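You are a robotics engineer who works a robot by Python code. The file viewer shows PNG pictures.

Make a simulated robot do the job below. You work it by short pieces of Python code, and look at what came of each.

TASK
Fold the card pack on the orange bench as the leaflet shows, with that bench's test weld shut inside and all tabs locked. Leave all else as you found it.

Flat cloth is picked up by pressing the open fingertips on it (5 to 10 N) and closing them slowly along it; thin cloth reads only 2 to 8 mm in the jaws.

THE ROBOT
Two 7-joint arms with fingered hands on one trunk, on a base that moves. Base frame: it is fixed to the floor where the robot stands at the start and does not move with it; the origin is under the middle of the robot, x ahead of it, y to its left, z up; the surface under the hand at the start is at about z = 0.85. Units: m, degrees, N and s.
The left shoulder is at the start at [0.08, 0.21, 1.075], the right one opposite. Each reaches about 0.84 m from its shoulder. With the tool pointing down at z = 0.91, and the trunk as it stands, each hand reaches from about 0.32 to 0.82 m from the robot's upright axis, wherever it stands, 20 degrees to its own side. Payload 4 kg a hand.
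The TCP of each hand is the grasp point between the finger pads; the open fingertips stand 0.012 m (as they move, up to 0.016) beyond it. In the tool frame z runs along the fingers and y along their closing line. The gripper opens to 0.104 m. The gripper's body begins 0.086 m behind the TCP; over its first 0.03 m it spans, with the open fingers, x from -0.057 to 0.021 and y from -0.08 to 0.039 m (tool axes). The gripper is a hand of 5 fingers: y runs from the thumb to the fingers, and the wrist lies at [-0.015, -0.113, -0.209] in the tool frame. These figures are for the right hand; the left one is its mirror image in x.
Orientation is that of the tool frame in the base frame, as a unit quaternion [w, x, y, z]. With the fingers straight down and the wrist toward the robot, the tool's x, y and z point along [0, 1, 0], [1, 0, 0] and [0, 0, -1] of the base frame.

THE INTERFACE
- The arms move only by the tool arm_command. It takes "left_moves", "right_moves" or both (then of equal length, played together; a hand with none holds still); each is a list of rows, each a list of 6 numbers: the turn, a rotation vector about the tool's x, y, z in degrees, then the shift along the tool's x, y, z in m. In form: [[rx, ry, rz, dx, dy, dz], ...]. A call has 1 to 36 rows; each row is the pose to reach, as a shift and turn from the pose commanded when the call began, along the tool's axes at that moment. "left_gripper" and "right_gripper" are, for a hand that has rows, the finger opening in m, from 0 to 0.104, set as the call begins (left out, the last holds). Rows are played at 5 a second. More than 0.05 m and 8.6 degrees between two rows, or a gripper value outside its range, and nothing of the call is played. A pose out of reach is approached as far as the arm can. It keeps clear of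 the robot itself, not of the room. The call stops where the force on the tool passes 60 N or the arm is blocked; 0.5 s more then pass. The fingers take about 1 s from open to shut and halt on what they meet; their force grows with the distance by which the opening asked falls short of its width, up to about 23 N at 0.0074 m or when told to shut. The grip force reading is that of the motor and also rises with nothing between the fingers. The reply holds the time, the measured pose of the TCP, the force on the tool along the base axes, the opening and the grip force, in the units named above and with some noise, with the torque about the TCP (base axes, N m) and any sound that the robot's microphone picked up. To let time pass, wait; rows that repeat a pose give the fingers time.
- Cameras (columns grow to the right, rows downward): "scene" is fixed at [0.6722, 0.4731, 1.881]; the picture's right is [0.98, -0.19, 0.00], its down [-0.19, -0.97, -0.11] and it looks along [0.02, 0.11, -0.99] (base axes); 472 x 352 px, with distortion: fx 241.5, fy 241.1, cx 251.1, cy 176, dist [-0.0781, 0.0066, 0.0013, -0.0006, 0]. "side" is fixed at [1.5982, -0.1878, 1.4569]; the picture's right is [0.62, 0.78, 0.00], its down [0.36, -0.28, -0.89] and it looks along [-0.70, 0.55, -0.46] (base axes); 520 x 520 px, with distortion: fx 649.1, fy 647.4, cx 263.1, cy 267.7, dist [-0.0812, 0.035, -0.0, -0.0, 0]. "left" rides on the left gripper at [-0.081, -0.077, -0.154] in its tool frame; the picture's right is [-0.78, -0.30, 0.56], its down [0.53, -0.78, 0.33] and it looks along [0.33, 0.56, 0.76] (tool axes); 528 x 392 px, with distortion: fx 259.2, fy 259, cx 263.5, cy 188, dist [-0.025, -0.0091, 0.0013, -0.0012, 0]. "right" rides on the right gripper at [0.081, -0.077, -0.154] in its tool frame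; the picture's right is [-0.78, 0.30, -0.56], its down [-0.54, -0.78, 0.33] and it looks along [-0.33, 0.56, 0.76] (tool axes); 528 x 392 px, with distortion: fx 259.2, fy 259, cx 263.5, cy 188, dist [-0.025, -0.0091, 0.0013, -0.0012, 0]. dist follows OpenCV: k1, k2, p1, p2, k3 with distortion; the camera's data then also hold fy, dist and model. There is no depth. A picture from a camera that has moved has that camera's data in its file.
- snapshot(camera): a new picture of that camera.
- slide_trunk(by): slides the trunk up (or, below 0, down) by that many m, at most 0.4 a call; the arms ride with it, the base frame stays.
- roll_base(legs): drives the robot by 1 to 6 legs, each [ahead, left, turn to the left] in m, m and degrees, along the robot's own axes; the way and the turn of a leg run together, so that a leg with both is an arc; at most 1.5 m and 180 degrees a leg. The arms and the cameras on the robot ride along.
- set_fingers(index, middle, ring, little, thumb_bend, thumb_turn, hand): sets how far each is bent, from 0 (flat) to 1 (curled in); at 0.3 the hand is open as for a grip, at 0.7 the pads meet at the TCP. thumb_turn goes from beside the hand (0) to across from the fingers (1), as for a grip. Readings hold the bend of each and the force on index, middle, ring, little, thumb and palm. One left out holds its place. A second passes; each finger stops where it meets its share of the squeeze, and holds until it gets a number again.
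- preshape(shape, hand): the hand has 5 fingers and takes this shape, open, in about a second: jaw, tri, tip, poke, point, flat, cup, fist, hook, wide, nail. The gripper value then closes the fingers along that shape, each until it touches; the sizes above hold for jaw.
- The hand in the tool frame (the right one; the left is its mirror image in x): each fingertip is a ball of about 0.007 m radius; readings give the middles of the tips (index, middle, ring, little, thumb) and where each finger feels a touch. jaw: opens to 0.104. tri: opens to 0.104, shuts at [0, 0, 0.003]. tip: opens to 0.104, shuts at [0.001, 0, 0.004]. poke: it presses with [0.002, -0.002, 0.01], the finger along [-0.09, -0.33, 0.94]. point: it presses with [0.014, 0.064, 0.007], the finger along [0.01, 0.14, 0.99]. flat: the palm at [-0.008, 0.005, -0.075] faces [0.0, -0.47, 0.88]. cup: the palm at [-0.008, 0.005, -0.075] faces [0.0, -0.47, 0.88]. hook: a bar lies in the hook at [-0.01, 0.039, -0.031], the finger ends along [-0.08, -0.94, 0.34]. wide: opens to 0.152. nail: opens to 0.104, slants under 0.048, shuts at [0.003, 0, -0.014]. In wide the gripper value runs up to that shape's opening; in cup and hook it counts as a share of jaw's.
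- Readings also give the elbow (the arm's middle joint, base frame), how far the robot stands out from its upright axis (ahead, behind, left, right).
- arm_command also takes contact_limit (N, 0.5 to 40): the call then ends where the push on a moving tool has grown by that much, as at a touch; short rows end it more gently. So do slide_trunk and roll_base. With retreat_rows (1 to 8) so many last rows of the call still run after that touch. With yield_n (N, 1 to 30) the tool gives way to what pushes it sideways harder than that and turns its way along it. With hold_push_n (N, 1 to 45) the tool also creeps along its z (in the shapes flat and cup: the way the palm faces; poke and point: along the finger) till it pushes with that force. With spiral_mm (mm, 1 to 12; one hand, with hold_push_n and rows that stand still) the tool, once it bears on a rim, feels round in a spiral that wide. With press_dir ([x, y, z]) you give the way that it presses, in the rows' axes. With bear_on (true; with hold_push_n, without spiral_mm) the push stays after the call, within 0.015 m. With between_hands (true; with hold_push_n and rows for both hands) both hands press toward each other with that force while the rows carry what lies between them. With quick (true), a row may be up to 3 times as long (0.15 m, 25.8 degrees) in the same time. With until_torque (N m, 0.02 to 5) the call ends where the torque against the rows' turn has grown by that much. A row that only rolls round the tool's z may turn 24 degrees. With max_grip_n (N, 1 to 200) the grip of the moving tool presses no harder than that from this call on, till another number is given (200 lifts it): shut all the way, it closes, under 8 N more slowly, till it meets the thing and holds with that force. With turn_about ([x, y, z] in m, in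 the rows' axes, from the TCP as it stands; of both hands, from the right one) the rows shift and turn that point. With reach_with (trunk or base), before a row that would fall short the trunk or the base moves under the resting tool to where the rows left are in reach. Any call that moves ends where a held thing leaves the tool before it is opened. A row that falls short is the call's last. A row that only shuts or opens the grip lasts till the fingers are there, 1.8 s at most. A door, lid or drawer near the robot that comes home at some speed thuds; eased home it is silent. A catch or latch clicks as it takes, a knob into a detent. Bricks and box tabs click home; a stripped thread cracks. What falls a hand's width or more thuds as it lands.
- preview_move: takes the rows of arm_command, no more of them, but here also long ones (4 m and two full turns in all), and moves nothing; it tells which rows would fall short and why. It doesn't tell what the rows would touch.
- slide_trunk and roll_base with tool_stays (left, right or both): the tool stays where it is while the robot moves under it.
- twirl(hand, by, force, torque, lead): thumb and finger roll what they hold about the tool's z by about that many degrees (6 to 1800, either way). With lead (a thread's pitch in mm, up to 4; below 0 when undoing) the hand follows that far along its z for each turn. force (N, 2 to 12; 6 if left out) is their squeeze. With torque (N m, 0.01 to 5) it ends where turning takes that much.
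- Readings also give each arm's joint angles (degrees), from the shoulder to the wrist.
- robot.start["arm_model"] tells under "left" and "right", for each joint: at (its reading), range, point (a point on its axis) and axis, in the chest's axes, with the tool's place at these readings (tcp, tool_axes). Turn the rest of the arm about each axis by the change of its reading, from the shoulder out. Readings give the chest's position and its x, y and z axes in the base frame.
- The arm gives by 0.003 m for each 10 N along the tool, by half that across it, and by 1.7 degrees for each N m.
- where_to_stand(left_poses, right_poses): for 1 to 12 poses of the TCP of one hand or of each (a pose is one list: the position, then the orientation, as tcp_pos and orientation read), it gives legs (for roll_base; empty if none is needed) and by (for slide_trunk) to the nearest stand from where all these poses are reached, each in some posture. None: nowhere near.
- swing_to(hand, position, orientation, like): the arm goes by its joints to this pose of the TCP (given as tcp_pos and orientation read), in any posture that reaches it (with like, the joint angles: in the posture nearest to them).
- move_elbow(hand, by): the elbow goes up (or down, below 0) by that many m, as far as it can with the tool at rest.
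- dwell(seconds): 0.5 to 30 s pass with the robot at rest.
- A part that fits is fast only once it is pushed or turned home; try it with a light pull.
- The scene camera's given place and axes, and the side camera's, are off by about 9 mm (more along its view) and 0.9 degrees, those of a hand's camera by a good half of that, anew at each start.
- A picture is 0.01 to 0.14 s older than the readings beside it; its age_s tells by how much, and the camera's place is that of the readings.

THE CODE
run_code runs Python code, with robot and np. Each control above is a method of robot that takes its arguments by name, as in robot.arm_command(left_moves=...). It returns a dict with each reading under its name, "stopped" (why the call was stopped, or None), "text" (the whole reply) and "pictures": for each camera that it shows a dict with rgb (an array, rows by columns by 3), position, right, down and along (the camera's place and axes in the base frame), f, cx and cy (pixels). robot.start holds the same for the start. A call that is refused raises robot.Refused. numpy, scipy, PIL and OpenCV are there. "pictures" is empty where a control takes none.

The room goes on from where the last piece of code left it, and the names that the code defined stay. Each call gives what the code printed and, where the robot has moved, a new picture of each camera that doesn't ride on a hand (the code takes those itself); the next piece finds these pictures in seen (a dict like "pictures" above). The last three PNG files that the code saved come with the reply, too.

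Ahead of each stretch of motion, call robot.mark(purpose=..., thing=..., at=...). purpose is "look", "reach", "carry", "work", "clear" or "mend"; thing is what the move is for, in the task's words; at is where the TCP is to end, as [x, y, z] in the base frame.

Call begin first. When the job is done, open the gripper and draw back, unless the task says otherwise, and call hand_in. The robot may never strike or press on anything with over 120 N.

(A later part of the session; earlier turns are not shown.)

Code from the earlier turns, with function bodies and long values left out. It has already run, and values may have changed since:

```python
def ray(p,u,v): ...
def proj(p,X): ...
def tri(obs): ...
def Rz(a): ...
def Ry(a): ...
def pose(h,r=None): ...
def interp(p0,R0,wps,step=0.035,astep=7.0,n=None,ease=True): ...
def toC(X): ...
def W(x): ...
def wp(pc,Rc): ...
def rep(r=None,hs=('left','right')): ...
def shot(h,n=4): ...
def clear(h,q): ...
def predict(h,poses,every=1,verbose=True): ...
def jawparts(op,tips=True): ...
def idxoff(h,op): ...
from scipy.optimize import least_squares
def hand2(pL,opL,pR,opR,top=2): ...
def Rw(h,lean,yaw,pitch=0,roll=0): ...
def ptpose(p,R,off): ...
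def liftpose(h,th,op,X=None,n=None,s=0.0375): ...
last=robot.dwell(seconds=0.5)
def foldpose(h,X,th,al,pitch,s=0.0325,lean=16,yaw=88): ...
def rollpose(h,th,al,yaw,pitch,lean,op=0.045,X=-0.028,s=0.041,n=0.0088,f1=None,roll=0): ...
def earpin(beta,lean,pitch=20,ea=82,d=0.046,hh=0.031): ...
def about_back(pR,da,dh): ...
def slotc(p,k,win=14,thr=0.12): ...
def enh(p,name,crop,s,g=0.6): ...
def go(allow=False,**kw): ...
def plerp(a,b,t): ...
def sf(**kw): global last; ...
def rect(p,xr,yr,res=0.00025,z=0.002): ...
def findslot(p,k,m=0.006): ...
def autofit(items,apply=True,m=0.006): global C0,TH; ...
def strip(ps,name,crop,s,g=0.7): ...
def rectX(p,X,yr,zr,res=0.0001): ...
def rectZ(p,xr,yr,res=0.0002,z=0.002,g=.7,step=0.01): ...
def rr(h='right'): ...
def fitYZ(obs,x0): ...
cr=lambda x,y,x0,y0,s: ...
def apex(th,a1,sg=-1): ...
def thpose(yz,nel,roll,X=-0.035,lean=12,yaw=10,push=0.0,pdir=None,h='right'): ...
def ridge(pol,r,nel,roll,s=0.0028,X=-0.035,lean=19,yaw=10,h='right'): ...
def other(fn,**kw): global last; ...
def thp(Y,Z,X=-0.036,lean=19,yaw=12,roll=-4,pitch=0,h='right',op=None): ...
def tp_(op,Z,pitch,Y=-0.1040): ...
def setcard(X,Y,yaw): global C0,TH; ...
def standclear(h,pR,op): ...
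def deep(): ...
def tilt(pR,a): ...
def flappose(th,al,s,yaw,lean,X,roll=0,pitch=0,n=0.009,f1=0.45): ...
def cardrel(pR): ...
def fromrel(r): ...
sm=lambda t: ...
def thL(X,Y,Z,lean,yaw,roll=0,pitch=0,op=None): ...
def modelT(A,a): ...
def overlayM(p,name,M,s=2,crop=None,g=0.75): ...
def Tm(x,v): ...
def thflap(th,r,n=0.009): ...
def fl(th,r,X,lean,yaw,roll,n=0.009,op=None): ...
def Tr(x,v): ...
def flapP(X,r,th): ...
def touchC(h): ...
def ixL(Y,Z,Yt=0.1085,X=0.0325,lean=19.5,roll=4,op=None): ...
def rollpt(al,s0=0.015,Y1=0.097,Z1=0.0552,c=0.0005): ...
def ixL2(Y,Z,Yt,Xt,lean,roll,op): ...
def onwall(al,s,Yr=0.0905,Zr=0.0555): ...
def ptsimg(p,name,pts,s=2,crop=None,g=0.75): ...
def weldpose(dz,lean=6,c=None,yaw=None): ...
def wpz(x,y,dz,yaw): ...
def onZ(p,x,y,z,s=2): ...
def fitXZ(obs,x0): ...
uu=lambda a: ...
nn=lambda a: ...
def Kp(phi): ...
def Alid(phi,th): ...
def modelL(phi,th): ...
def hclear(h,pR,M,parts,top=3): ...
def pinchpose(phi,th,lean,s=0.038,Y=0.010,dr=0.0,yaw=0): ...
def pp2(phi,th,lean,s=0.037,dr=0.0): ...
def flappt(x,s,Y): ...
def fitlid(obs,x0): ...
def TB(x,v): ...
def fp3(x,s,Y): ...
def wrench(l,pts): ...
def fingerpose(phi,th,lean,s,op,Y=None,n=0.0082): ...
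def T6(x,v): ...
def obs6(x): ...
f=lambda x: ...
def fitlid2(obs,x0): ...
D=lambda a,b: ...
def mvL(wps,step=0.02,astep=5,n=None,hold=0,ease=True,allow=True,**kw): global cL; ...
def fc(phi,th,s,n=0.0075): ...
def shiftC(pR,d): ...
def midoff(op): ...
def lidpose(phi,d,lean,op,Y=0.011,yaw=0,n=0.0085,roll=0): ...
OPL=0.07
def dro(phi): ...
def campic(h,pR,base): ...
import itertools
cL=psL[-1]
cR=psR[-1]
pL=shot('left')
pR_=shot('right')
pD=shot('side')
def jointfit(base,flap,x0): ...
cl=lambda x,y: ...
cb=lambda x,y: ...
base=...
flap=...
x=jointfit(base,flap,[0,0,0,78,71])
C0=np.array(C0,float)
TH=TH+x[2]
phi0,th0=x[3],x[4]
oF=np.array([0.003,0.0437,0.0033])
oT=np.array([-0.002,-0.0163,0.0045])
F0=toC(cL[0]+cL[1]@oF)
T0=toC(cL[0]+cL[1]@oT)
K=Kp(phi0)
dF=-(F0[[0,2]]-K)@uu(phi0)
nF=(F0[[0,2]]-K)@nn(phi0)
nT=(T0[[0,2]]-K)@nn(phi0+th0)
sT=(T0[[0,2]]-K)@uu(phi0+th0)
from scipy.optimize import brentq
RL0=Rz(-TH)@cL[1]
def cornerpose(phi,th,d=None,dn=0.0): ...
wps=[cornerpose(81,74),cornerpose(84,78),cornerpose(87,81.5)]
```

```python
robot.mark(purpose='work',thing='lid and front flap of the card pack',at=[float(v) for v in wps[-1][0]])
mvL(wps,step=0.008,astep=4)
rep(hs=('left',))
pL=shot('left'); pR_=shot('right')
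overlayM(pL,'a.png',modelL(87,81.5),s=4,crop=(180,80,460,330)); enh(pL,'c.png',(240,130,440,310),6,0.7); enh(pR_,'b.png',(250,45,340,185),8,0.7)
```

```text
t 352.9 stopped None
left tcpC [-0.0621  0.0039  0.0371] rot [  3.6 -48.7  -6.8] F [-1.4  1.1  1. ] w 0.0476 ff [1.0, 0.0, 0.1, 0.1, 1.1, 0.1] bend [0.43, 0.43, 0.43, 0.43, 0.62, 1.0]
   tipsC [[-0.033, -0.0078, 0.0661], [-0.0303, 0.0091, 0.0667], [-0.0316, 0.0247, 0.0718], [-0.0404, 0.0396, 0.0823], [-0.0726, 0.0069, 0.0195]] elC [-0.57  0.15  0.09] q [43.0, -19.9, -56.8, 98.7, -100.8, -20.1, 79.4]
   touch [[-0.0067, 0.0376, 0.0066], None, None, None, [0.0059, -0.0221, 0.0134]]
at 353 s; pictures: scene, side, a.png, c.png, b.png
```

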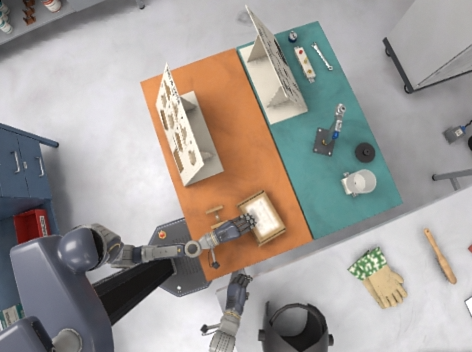

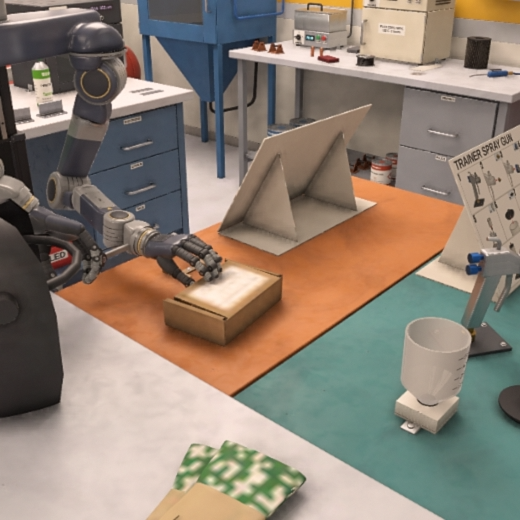

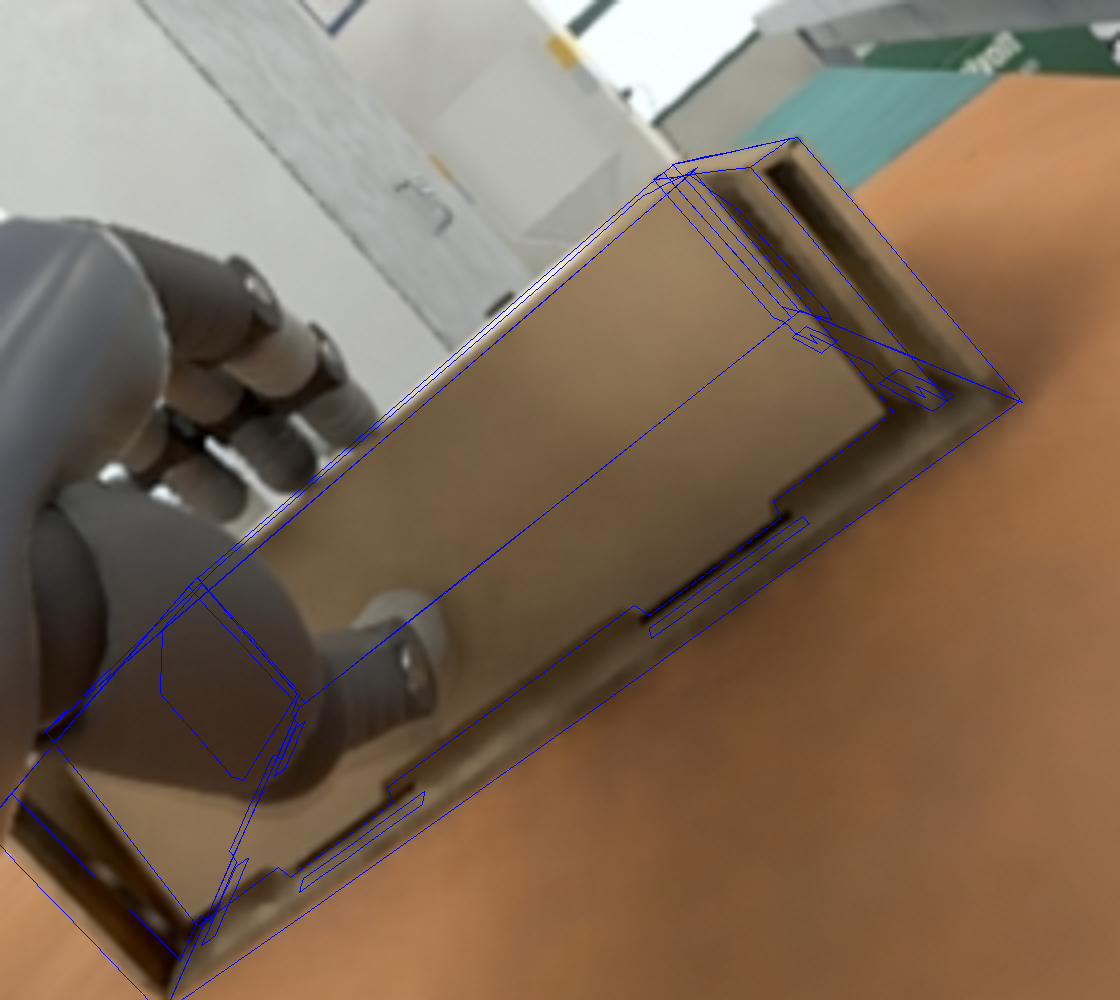

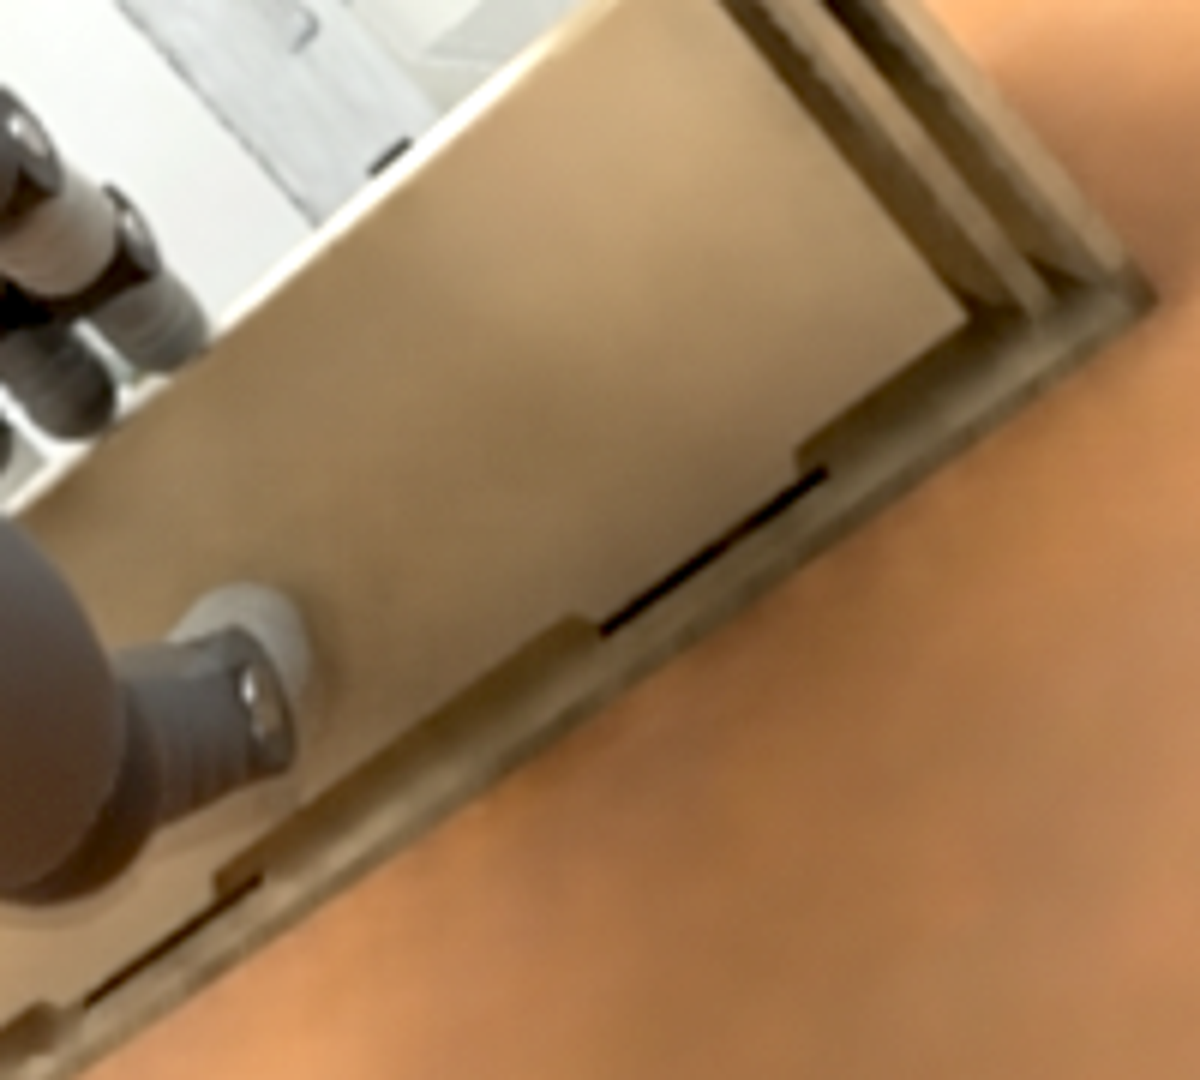

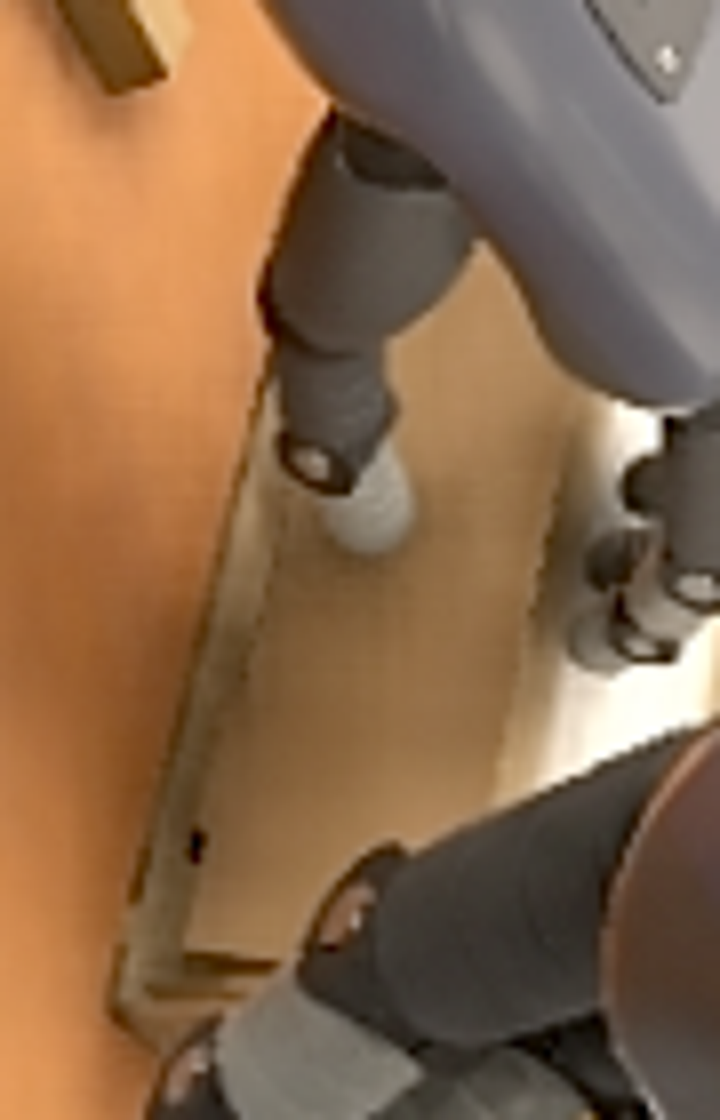

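```python
cl=lambda x,y:cr(x,y,240,130,6)
base=[(pL,[-0.0542,-0.062,0.002],*cl(826,470)),(pL,[-0.0542,-0.028,0.002],*cl(601,634)),(pL,[-0.0542,0.028,0.002],*cl(262,876)),(pL,[-0.0542,0.062,0.002],*cl(84,1005)),(pL,[-0.0665,-0.098,0.001],*cl(1158,297)),
      (pR_,[-0.0542,-0.062,0.002],*cb(195,862)),(pR_,[-0.0665,-0.098,0.001],*cb(111,1015))]
flap=[(pL,0.052,-0.084,*cl(968,318)),(pL,0.055,-0.059,*cl(800,476)),(pL,0.055,-0.031,*cl(598,628)),(pL,0.055,0.031,*cl(220,893)),(pR_,0.052,-0.084,*cb(182,952))]
x=jointfit(base,flap,[0,0,0,87,80])
print('tab',Kp(x[3])+0.055*uu(x[3]+x[4]))
print(np.round(last['left_fingertips'],4).tolist())
pD=shot('side'); overlayM(pD,'a.png',modelL(x[3],x[4]),s=6,crop=(150,230,300,360))
```

```text
[ 0.005   0.0003 -0.5554 87.1004 77.041 ] [ 1.2  0.5  0.9  0.8  2.1  0.4  2.   0.2 -1.4  1.7  1.1 -0.4  1.7 -1.2
  0.1 -0.1 -0.1  0.2  1.  -1.2  0.3  0.9  1.8 -1.1]
tab [-0.0634  0.0076]
[[-0.0063, 0.0422, 0.0027], [0.0108, 0.0422, 0.0045], [0.0267, 0.0431, 0.0003], [0.0418, 0.0433, -0.0131], [0.0003, -0.0204, 0.0037]]
at 353 s; pictures: a.png
```

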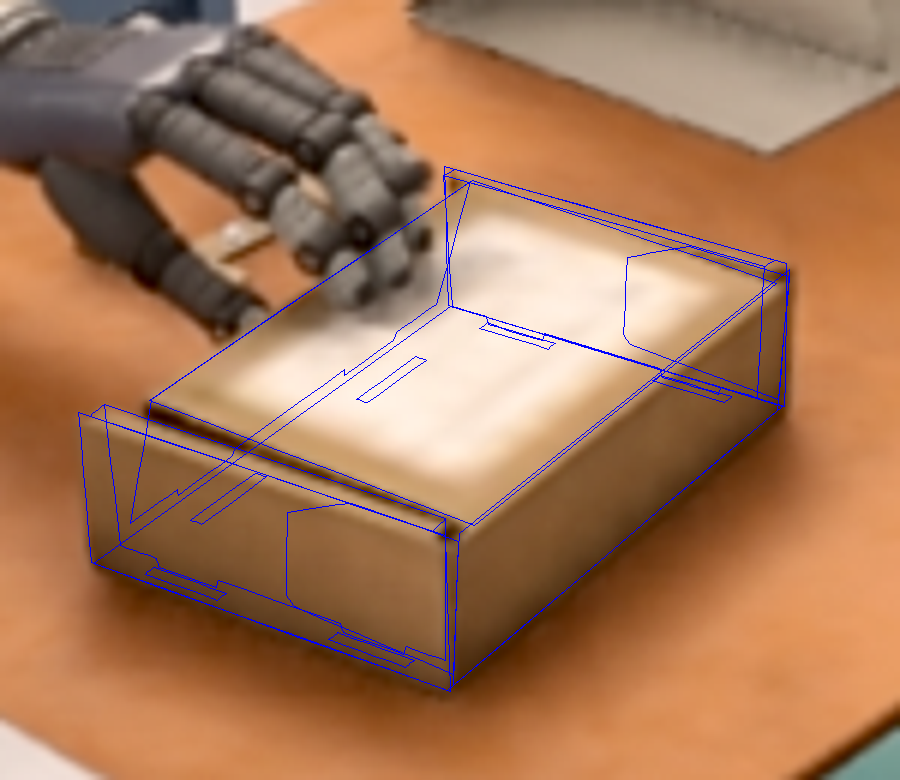

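```python
wps=[cornerpose(88.2,83),cornerpose(89.4,83.5),cornerpose(89.4,83.5,dn=0.004)]
robot.mark(purpose='work',thing='lid and front flap of the card pack',at=[float(v) for v in wps[-1][0]])
mvL(wps,step=0.003,astep=2,hold=1)
rep(hs=('left',))
pL=shot('left'); pR_=shot('right')
enh(pL,'c.png',(240,120,440,300),6,0.7); enh(pR_,'b.png',(250,45,340,185),8,0.7)
```

```text
phi 88.2 th 83.0 rot 20.8 s 0.042 tab [-0.0569  0.0039] tcp [-0.0601  0.0058  0.0338]
phi 89.4 th 83.5 rot 22.4 s 0.043 tab [-0.0553  0.0012] tcp [-0.0594  0.0058  0.0308]
phi 89.4 th 83.5 rot 21.9 s 0.046 tab [-0.0553  0.0012] tcp [-0.0598  0.0058  0.0271]
t 354.9 stopped None
left tcpC [-0.0611  0.0065  0.0296] rot [  4.  -52.4  -6.6] F [-1.7  0.7  2.3] w 0.0364 ff [2.6, 1.4, 0.0, 0.1, 4.0, 0.0] bend [0.41, 0.41, 0.43, 0.43, 0.67, 1.0]
   tipsC [[-0.0312, -0.0049, 0.0623], [-0.0303, 0.0114, 0.0632], [-0.0329, 0.0274, 0.0662], [-0.0424, 0.0422, 0.0762], [-0.064, 0.0059, 0.024]] elC [-0.56  0.17  0.08] q [32.7, -16.6, -50.0, 94.9, -113.5, -25.1, 96.1]
   touch [[-0.0078, 0.0414, 0.0046], [0.0108, 0.0396, 0.0081], None, None, [0.0049, -0.0062, 0.0091]]
at 355 s; pictures: scene, side, c.png, b.png
```

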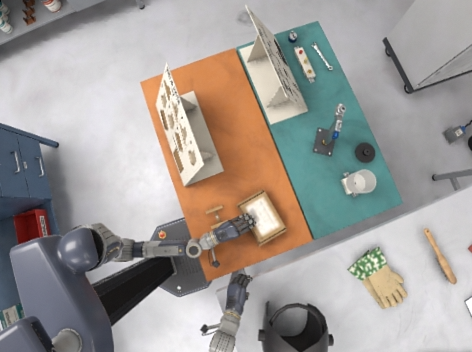

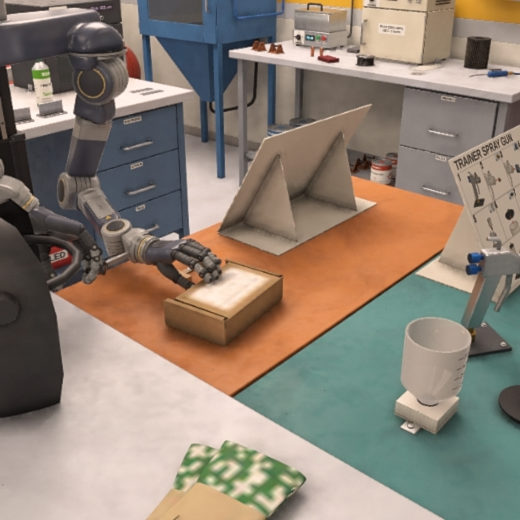

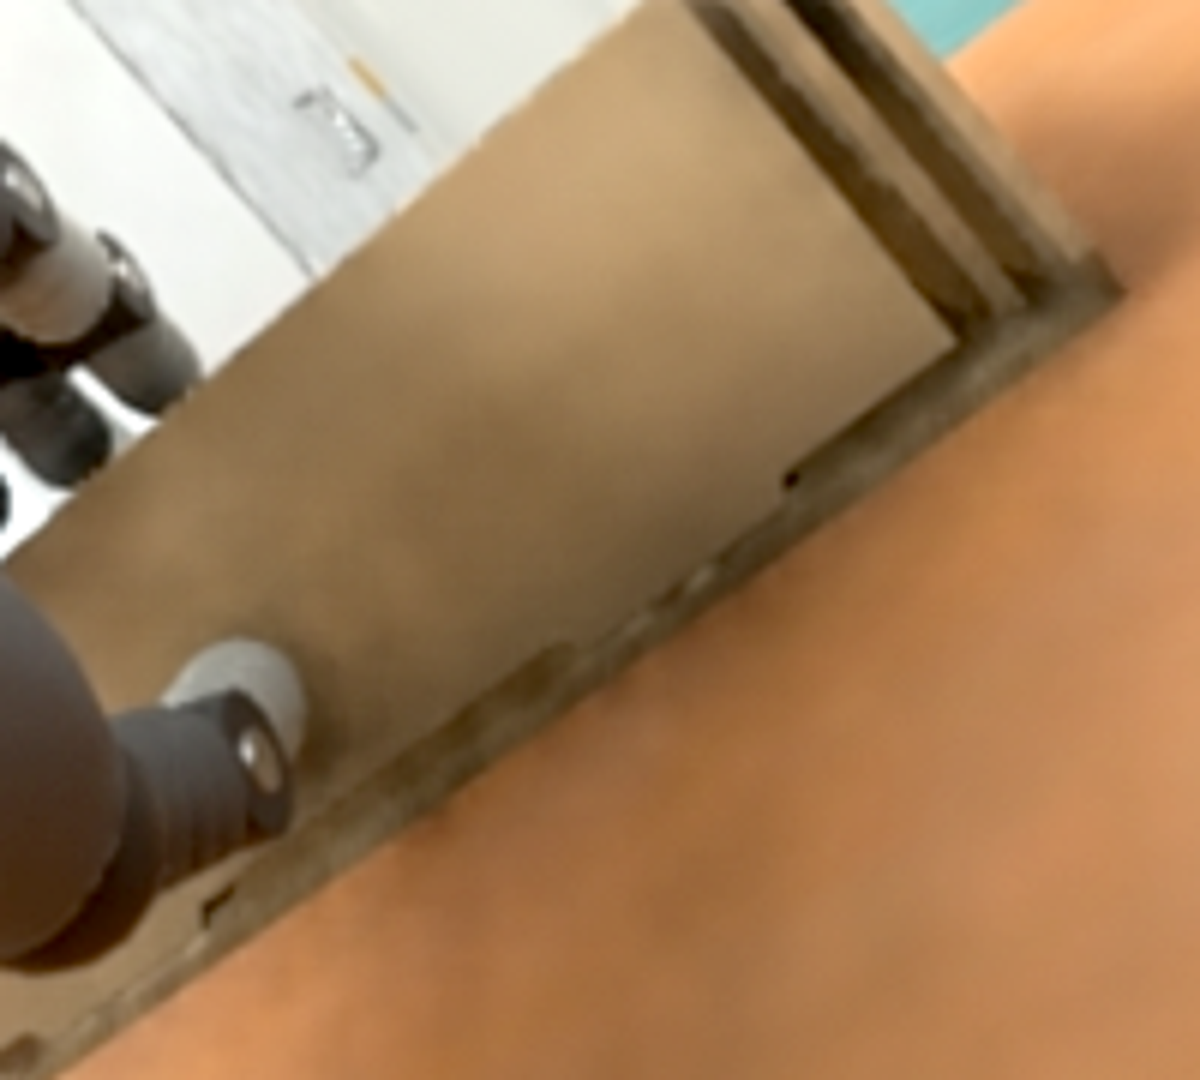

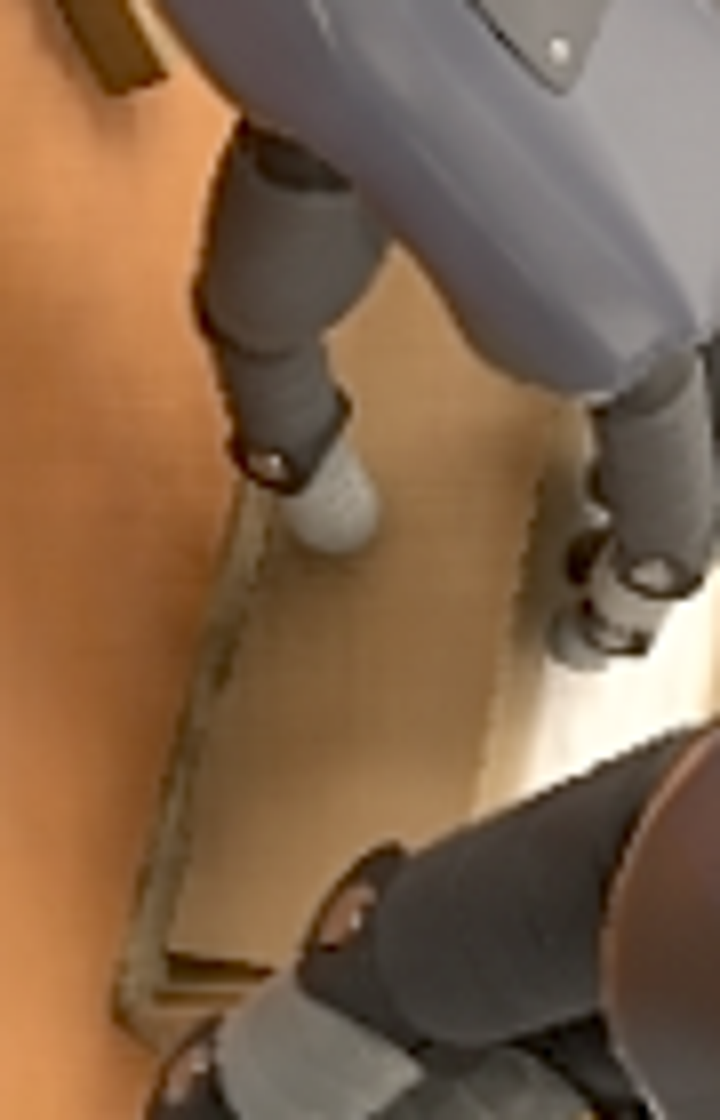

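```python
def rollF(pR,a,d=(0,0,0)):
    F=toC(pR[0]+pR[1]@oF)+np.array(d); return ptpose(F,Ry(-a)@Rz(-TH)@pR[1],oF)
tgt=rollF(cL,3.5,(-0.0005,0,-0.0015))
robot.mark(purpose='work',thing='front tabs of the card pack',at=[float(v) for v in tgt[0]])
mvL([tgt],n=4,ease=False,hold=1)
rep(hs=('left',)); print(np.round(last['left_fingertips'],4).tolist())
pL=shot('left'); pR_=shot('right')
enh(pL,'c.png',(240,115,440,295),6,0.7); enh(pR_,'b.png',(250,45,340,185),8,0.7)
```

```text
t 356.2 stopped None
left tcpC [-0.0593  0.0059  0.0268] rot [  3.9 -55.8  -6.7] F [0.2 1.4 4.5] w 0.0355 ff [3.0, 1.8, 0.0, 0.0, 3.7, 0.0] bend [0.4, 0.41, 0.43, 0.43, 0.68, 1.0]
   tipsC [[-0.0317, -0.0055, 0.0625], [-0.0304, 0.0111, 0.0631], [-0.0333, 0.0269, 0.0649], [-0.0432, 0.0418, 0.0742], [-0.062, 0.0036, 0.0231]] elC [-0.55  0.19  0.07] q [26.6, -14.3, -45.7, 91.7, -121.5, -28.8, 106.3]
   touch [[-0.006, 0.0419, 0.0073], [0.0112, 0.0396, 0.0073], None, None, [0.0016, -0.0034, 0.0091]]
[[-0.0056, 0.0462, 0.0028], [0.0111, 0.0452, 0.0036], [0.0267, 0.0431, 0.0003], [0.0418, 0.0433, -0.0131], [-0.0029, -0.0042, -0.0002]]
at 356 s; pictures: scene, side, c.png, b.png
```

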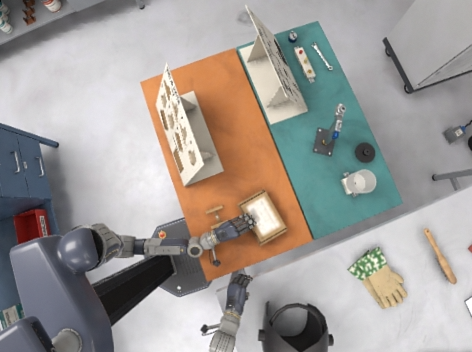

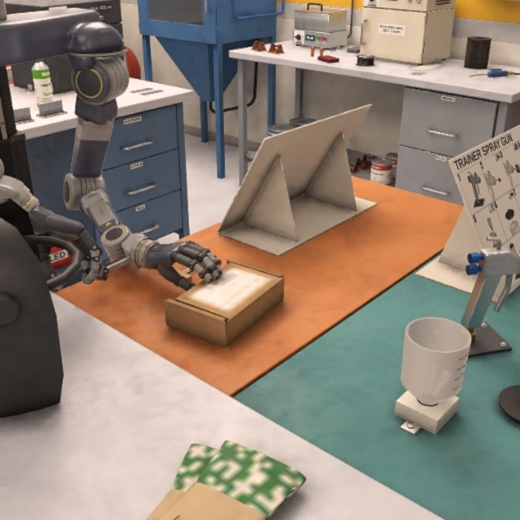

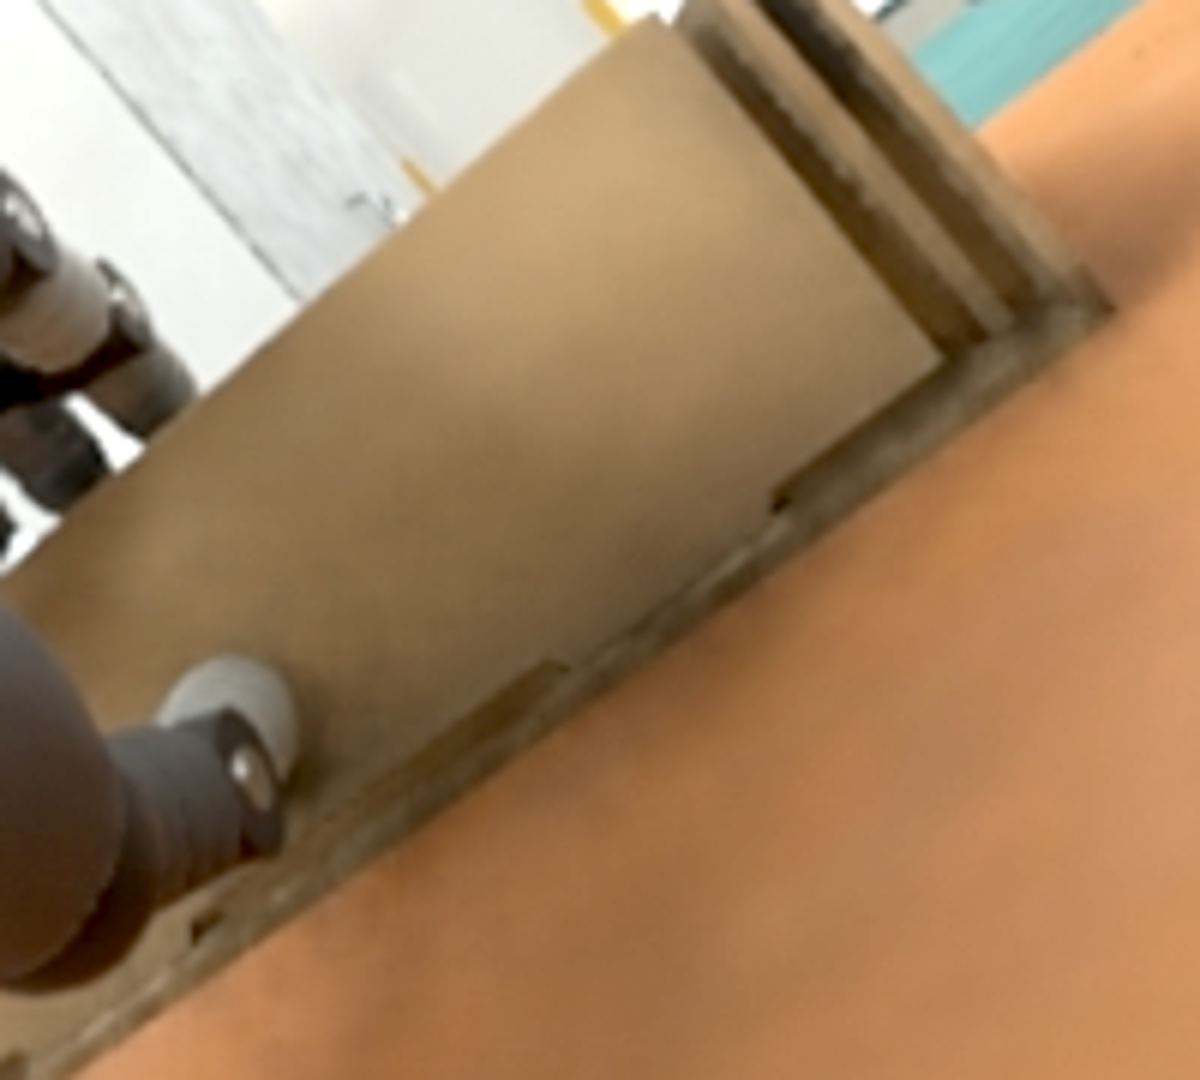

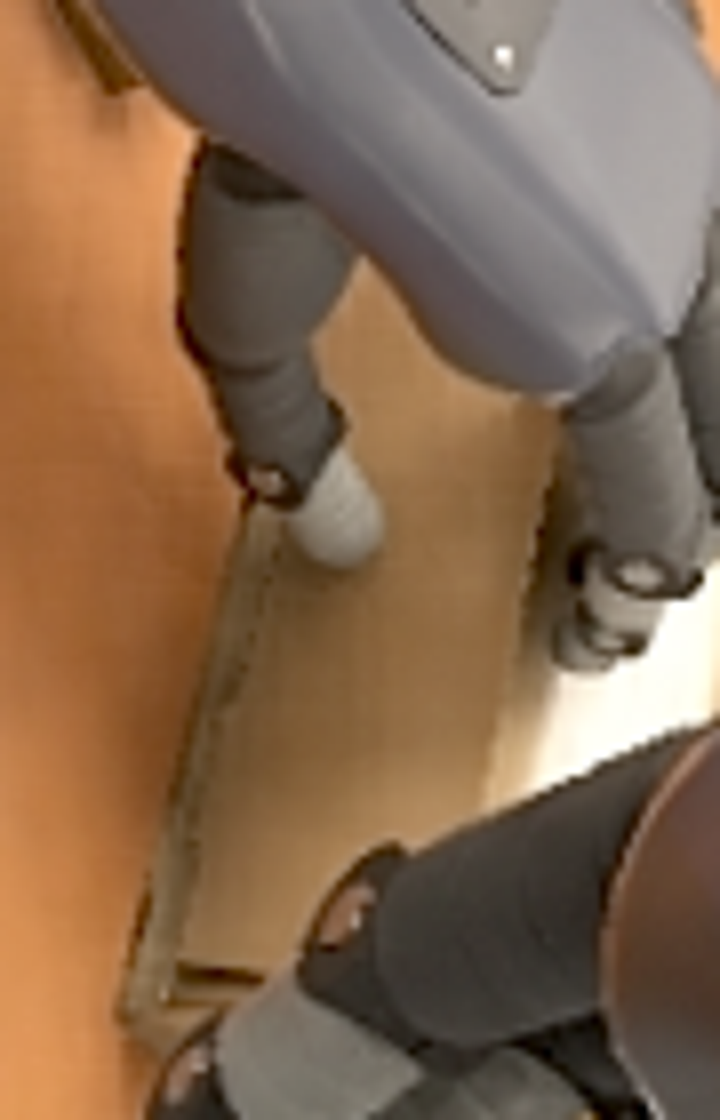

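```python
cl=lambda x,y:cr(x,y,240,115,6)
def onZc(p,uv,z):
    o,d=ray(p,*uv); t=(0.8003+z-o[2])/d[2]; return toC(o+t*d)
print('R FR',onZc(pR_,cb(119,1022),0.001),'flap corner',onZc(pR_,cb(177,960),0.005))
print('L FR',onZc(pL,cl(1115,310),0.0),'flap corner',onZc(pL,cl(943,358),0.005),'tab',onZc(pL,cl(572,672),0.002),onZc(pL,cl(770,525),0.002),'front edge',onZc(pL,cl(600,692),0),onZc(pL,cl(200,985),0),'slot',onZc(pL,cl(783,500),0.002),onZc(pL,cl(215,920),0.002))
print(tri([(pL,*cl(943,358)),(pR_,*cb(177,960))]),toC(tri([(pL,*cl(943,358)),(pR_,*cb(177,960))])[0]),toC(tri([(pL,*cl(1115,310)),(pR_,*cb(119,1022))])[0]))
print('K',toC(tri([(pL,*cl(655,12)),(pD,165,299)])[0]))
pD=shot('side'); overlayM(pD,'a.png',modelL(89.3,80),s=6,crop=(150,230,300,360))
pL8=shot('left',10); enh(pL8,'c.png',(320,160,440,250),10,0.6); enh(pL8,'b.png',(180,240,320,350),8,0.6)
```

```text
R FR [-0.0628 -0.1006  0.001 ] flap corner [-0.0552 -0.0849  0.005 ]
L FR [-0.051  -0.1002  0.    ] flap corner [-0.0406 -0.085   0.005 ] tab [-0.0425 -0.0276  0.002 ] [-0.0427 -0.0575  0.002 ] front edge [-0.051 -0.03   0.   ] [-0.0512  0.035   0.    ] slot [-0.0359 -0.0606  0.002 ] [-0.0341  0.0354  0.002 ]
(array([0.6783, 0.3264, 0.807 ]), [np.float64(0.0016750000987884085), np.float64(0.001675000098788326)]) [-0.0554 -0.0842  0.0067] [-0.0608 -0.099   0.0011]
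K [-0.0701 -0.0854  0.0524]
at 356 s; pictures: a.png, c.png, b.png
```

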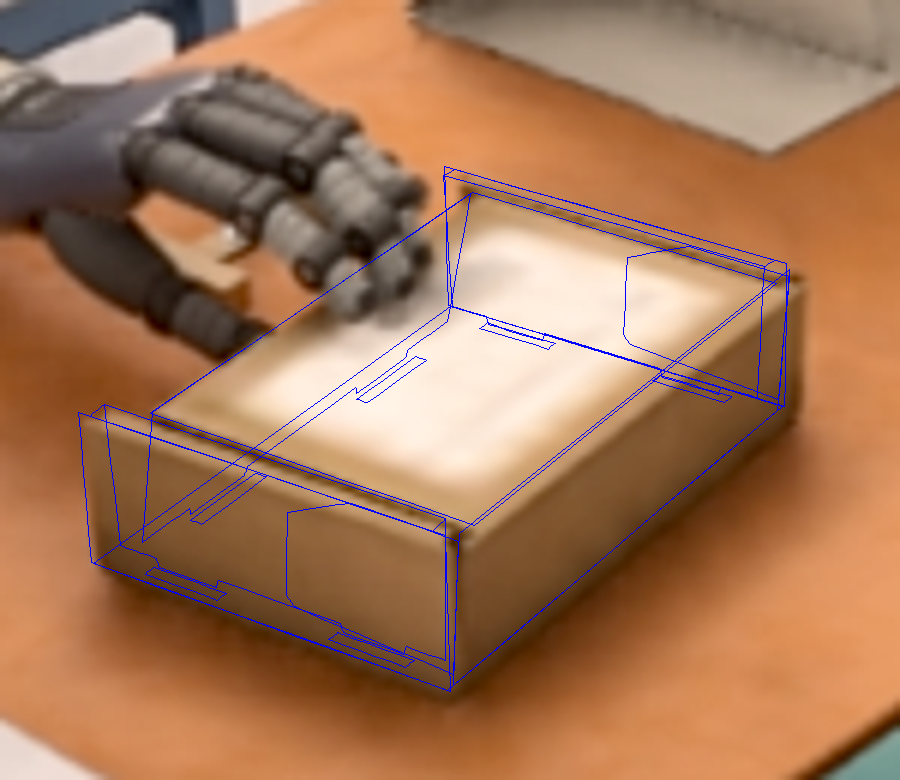

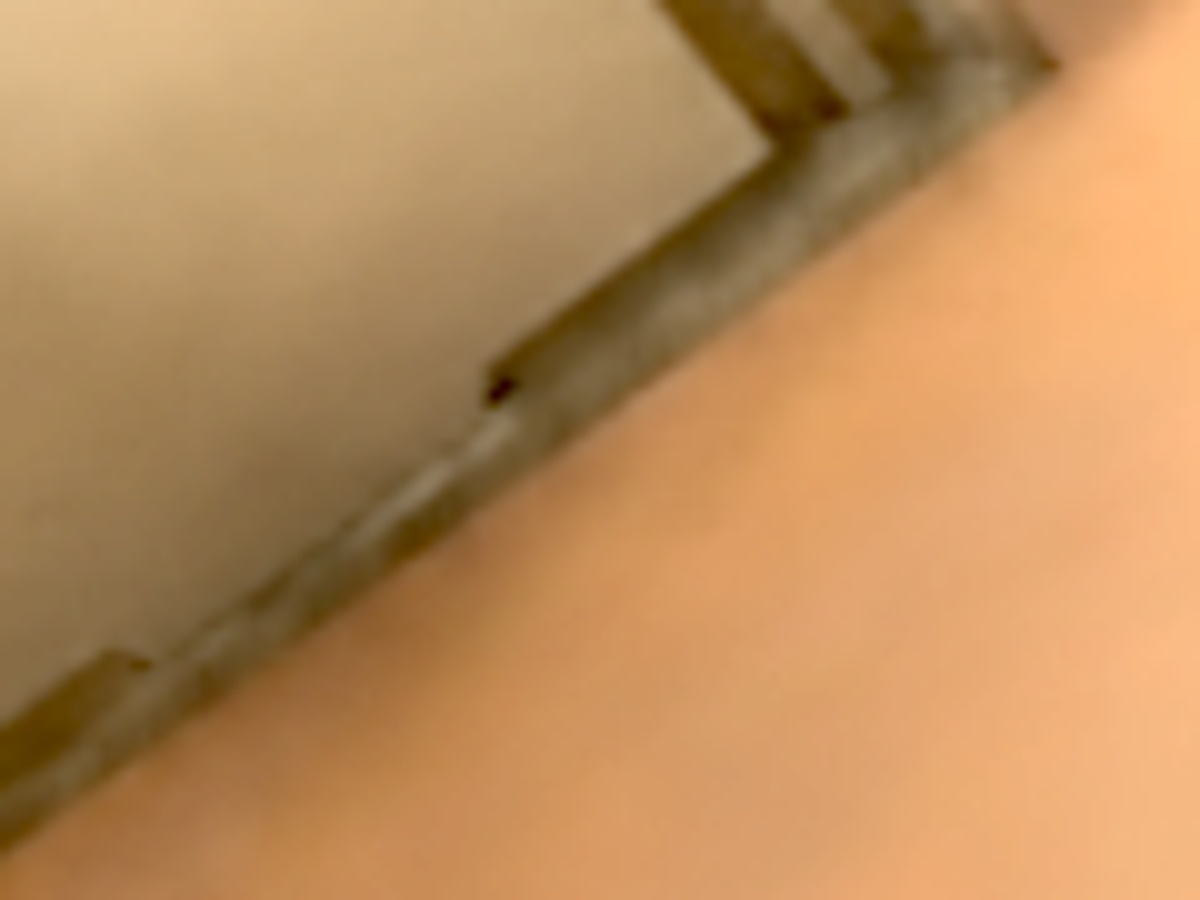

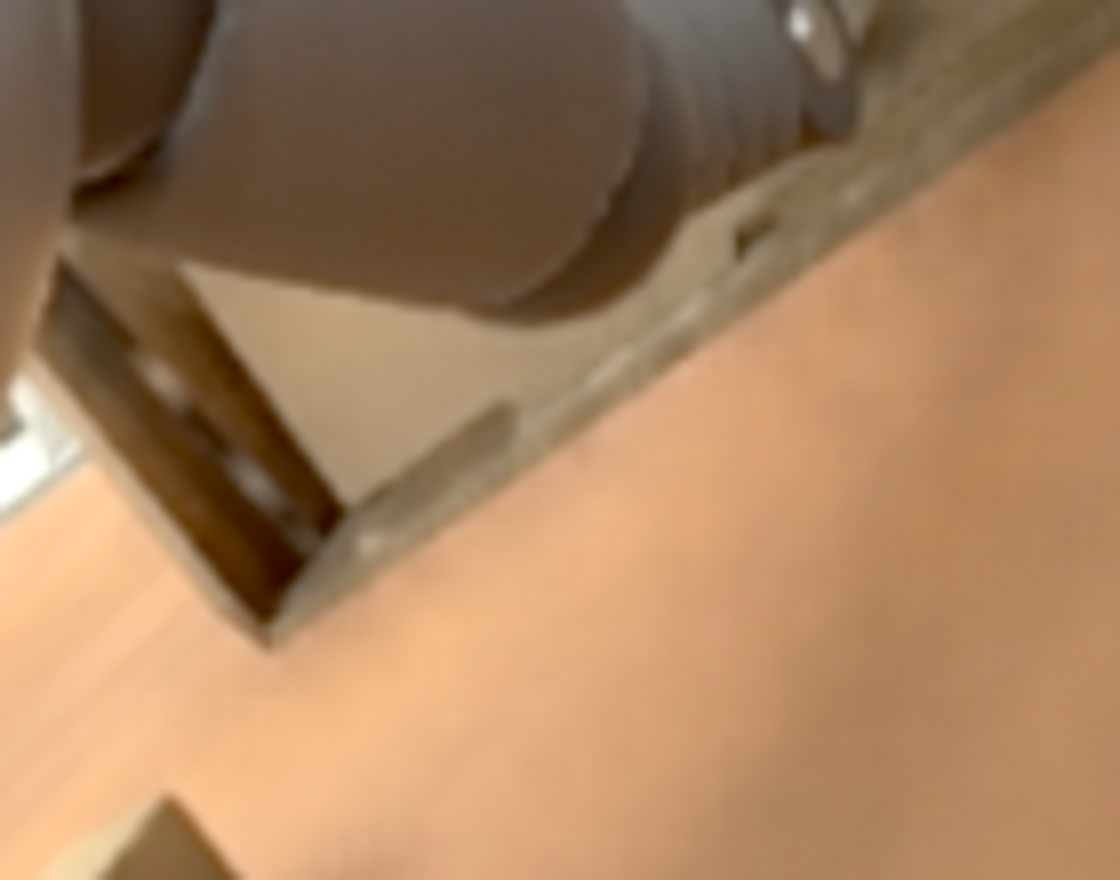

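```python
C0[:2]=C0[:2]+(Rz(TH)@np.array([0.0055,-0.001,0]))[:2]; TH-=1.4
overlayM(pD,'a.png',modelL(89.3,80),s=6,crop=(150,230,300,360)); overlayM(pR_,'b.png',modelL(89.3,80),s=6,crop=(250,45,360,200))
pl=pose('left')
res=[]
for lean,yaw,pitch in itertools.product((5,15,25),(20,40,60),(0,14)):
    P=ptpose([0.060,-0.012,0.063],Rw('right',lean,yaw,pitch),idxoff('right',0.04))
    via=wp([-0.06,-0.14,0.15],Rw('right',(30+lean)/2,(76+yaw)/2,(14+pitch)/2))
    ps=interp(*cR,[via,shiftC(P,[0,-0.005,0.035]),P],step=0.04)
    qs=predict('right',ps,verbose=False)
    c=min(clear('right',q)[0] for q in qs)
    print(lean,yaw,pitch,(float(c[0]),c[1],c[2]),min(hand2(pl,0.036,p,0.04,1)[0] for p in ps),hclear('right',P,modelL(89.3,80),jawparts(0.04),3),qs[-1].round(0))
```

```text
5 20 0 (0.03, 'fore', 'helmet') (0.053, 'idx_tip', 'th') [(-0.004, 'th', 'lid'), (0.001, 'idx_tip', 'lid'), (0.001, 'mid_tip', 'back')] [ -1.  62. -63.  60.  34. -59.  25.]
5 20 14 (0.028, 'fore', 'helmet') (0.057, 'idx_tip', 'th') [(0.001, 'idx_tip', 'lid'), (0.001, 'mid_tip', 'back'), (0.005, 'ring_tip', 'back')] [-10.  72. -62.  41.  48. -68.  17.]
5 40 0 (0.011, 'fore', 'helmet') (0.071, 'idx_tip', 'th') [(-0.002, 'th', 'lid'), (0.001, 'idx_tip', 'lid'), (0.001, 'mid_tip', 'back')] [  1.  65. -63.  53.  56. -54.  -7.]
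5 40 14 (0.022, 'fore', 'helmet') (0.074, 'idx_tip', 'th') [(0.001, 'idx_tip', 'lid'), (0.001, 'mid_tip', 'back'), (0.01, 'ring_tip', 'back')] [-10.  75. -63.  35.  61. -65. -11.]
5 60 0 (-0.003, 'fore', 'helmet') (0.086, 'idx_up', 'idx_tip') [(-0.001, 'th', 'lid'), (0.001, 'idx_tip', 'lid'), (0.002, 'mid_tip', 'back')] [ -2.  70. -60.  38.  76. -58. -43.]
5 60 14 (0.02, 'fore', 'helmet') (0.086, 'idx_up', 'idx_tip') [(0.001, 'idx_tip', 'lid'), (0.002, 'mid_tip', 'back'), (0.012, 'th', 'lid')] [-14.  79. -62.  20.  73. -66. -42.]
15 20 0 (0.034, 'wrist', 'helmet') (0.044, 'idx_up', 'th') [(-0.004, 'th', 'lid'), (0.001, 'idx_tip', 'lid'), (0.002, 'mid_tip', 'back')] [  2.  54. -62.  68.  19. -54.  30.]
15 20 14 (0.036, 'fore', 'helmet') (0.053, 'idx_up', 'th') [(0.001, 'idx_tip', 'lid'), (0.001, 'th', 'lid'), (0.002, 'mid_tip', 'back')] [ -5.  66. -63.  55.  35. -64.  25.]
15 40 0 (0.022, 'fore', 'helmet') (0.054, 'idx_up', 'cam') [(-0.007, 'th', 'lid'), (0.001, 'idx_tip', 'lid'), (0.002, 'mid_tip', 'back')] [  5.  59. -64.  63.  43. -47.  -2.]
15 40 14 (0.025, 'fore', 'helmet') (0.071, 'idx_tip', 'th') [(0.001, 'idx_tip', 'lid'), (0.002, 'mid_tip', 'back'), (0.004, 'th', 'lid')] [ -3.  69. -65.  51.  49. -60.  -2.]
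15 60 0 (0.0, 'fore', 'helmet') (0.075, 'idx_up', 'cam') [(-0.005, 'th', 'lid'), (0.001, 'idx_tip', 'lid'), (0.004, 'mid_tip', 'back')] [  4.  64. -63.  52.  68. -49. -39.]
15 60 14 (0.018, 'fore', 'helmet') (0.086, 'idx_up', 'idx_tip') [(0.001, 'idx_tip', 'lid'), (0.004, 'mid_tip', 'back'), (0.008, 'th', 'lid')] [ -5.  72. -65.  42.  63. -60. -31.]
25 20 0 (0.036, 'wrist', 'helmet') (0.019, 'little_up', 'cam') [(-0.008, 'th', 'lid'), (0.001, 'idx_tip', 'lid'), (0.003, 'mid_tip', 'back')] [  2.  46. -59.  72.   2. -47.  33.]
25 20 14 (0.042, 'wrist', 'helmet') (0.045, 'idx_up', 'th') [(-0.008, 'th', 'lid'), (0.001, 'idx_tip', 'lid'), (0.003, 'mid_tip', 'back')] [ -2.  58. -63.  64.  20. -59.  30.]
25 40 0 (0.032, 'wrist', 'helmet') (0.025, 'idx_up', 'cam') [(-0.003, 'th', 'lid'), (0.001, 'idx_tip', 'lid'), (0.004, 'mid_tip', 'back')] [  8.  51. -63.  69.  28. -40.   0.]
25 40 14 (0.036, 'fore', 'helmet') (0.053, 'mid_up', 'cam') [(-0.003, 'th', 'lid'), (0.001, 'idx_tip', 'lid'), (0.004, 'mid_tip', 'back')] [  1.  62. -66.  61.  35. -55.   5.]
25 60 0 (0.011, 'fore', 'helmet') (0.05, 'palm', 'cam') [(-0.008, 'th', 'lid'), (0.001, 'idx_tip', 'lid'), (0.006, 'mid_tip', 'back')] [  8.  59. -65.  61.  59. -41. -36.]
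25 60 14 (0.023, 'fore', 'helmet') (0.057, 'idx_up', 'cam') [(0.001, 'idx_tip', 'lid'), (0.004, 'th', 'lid'), (0.006, 'mid_tip', 'back')] [  1.  67. -67.  55.  51. -53. -23.]
at 356 s; pictures: a.png, b.png
```

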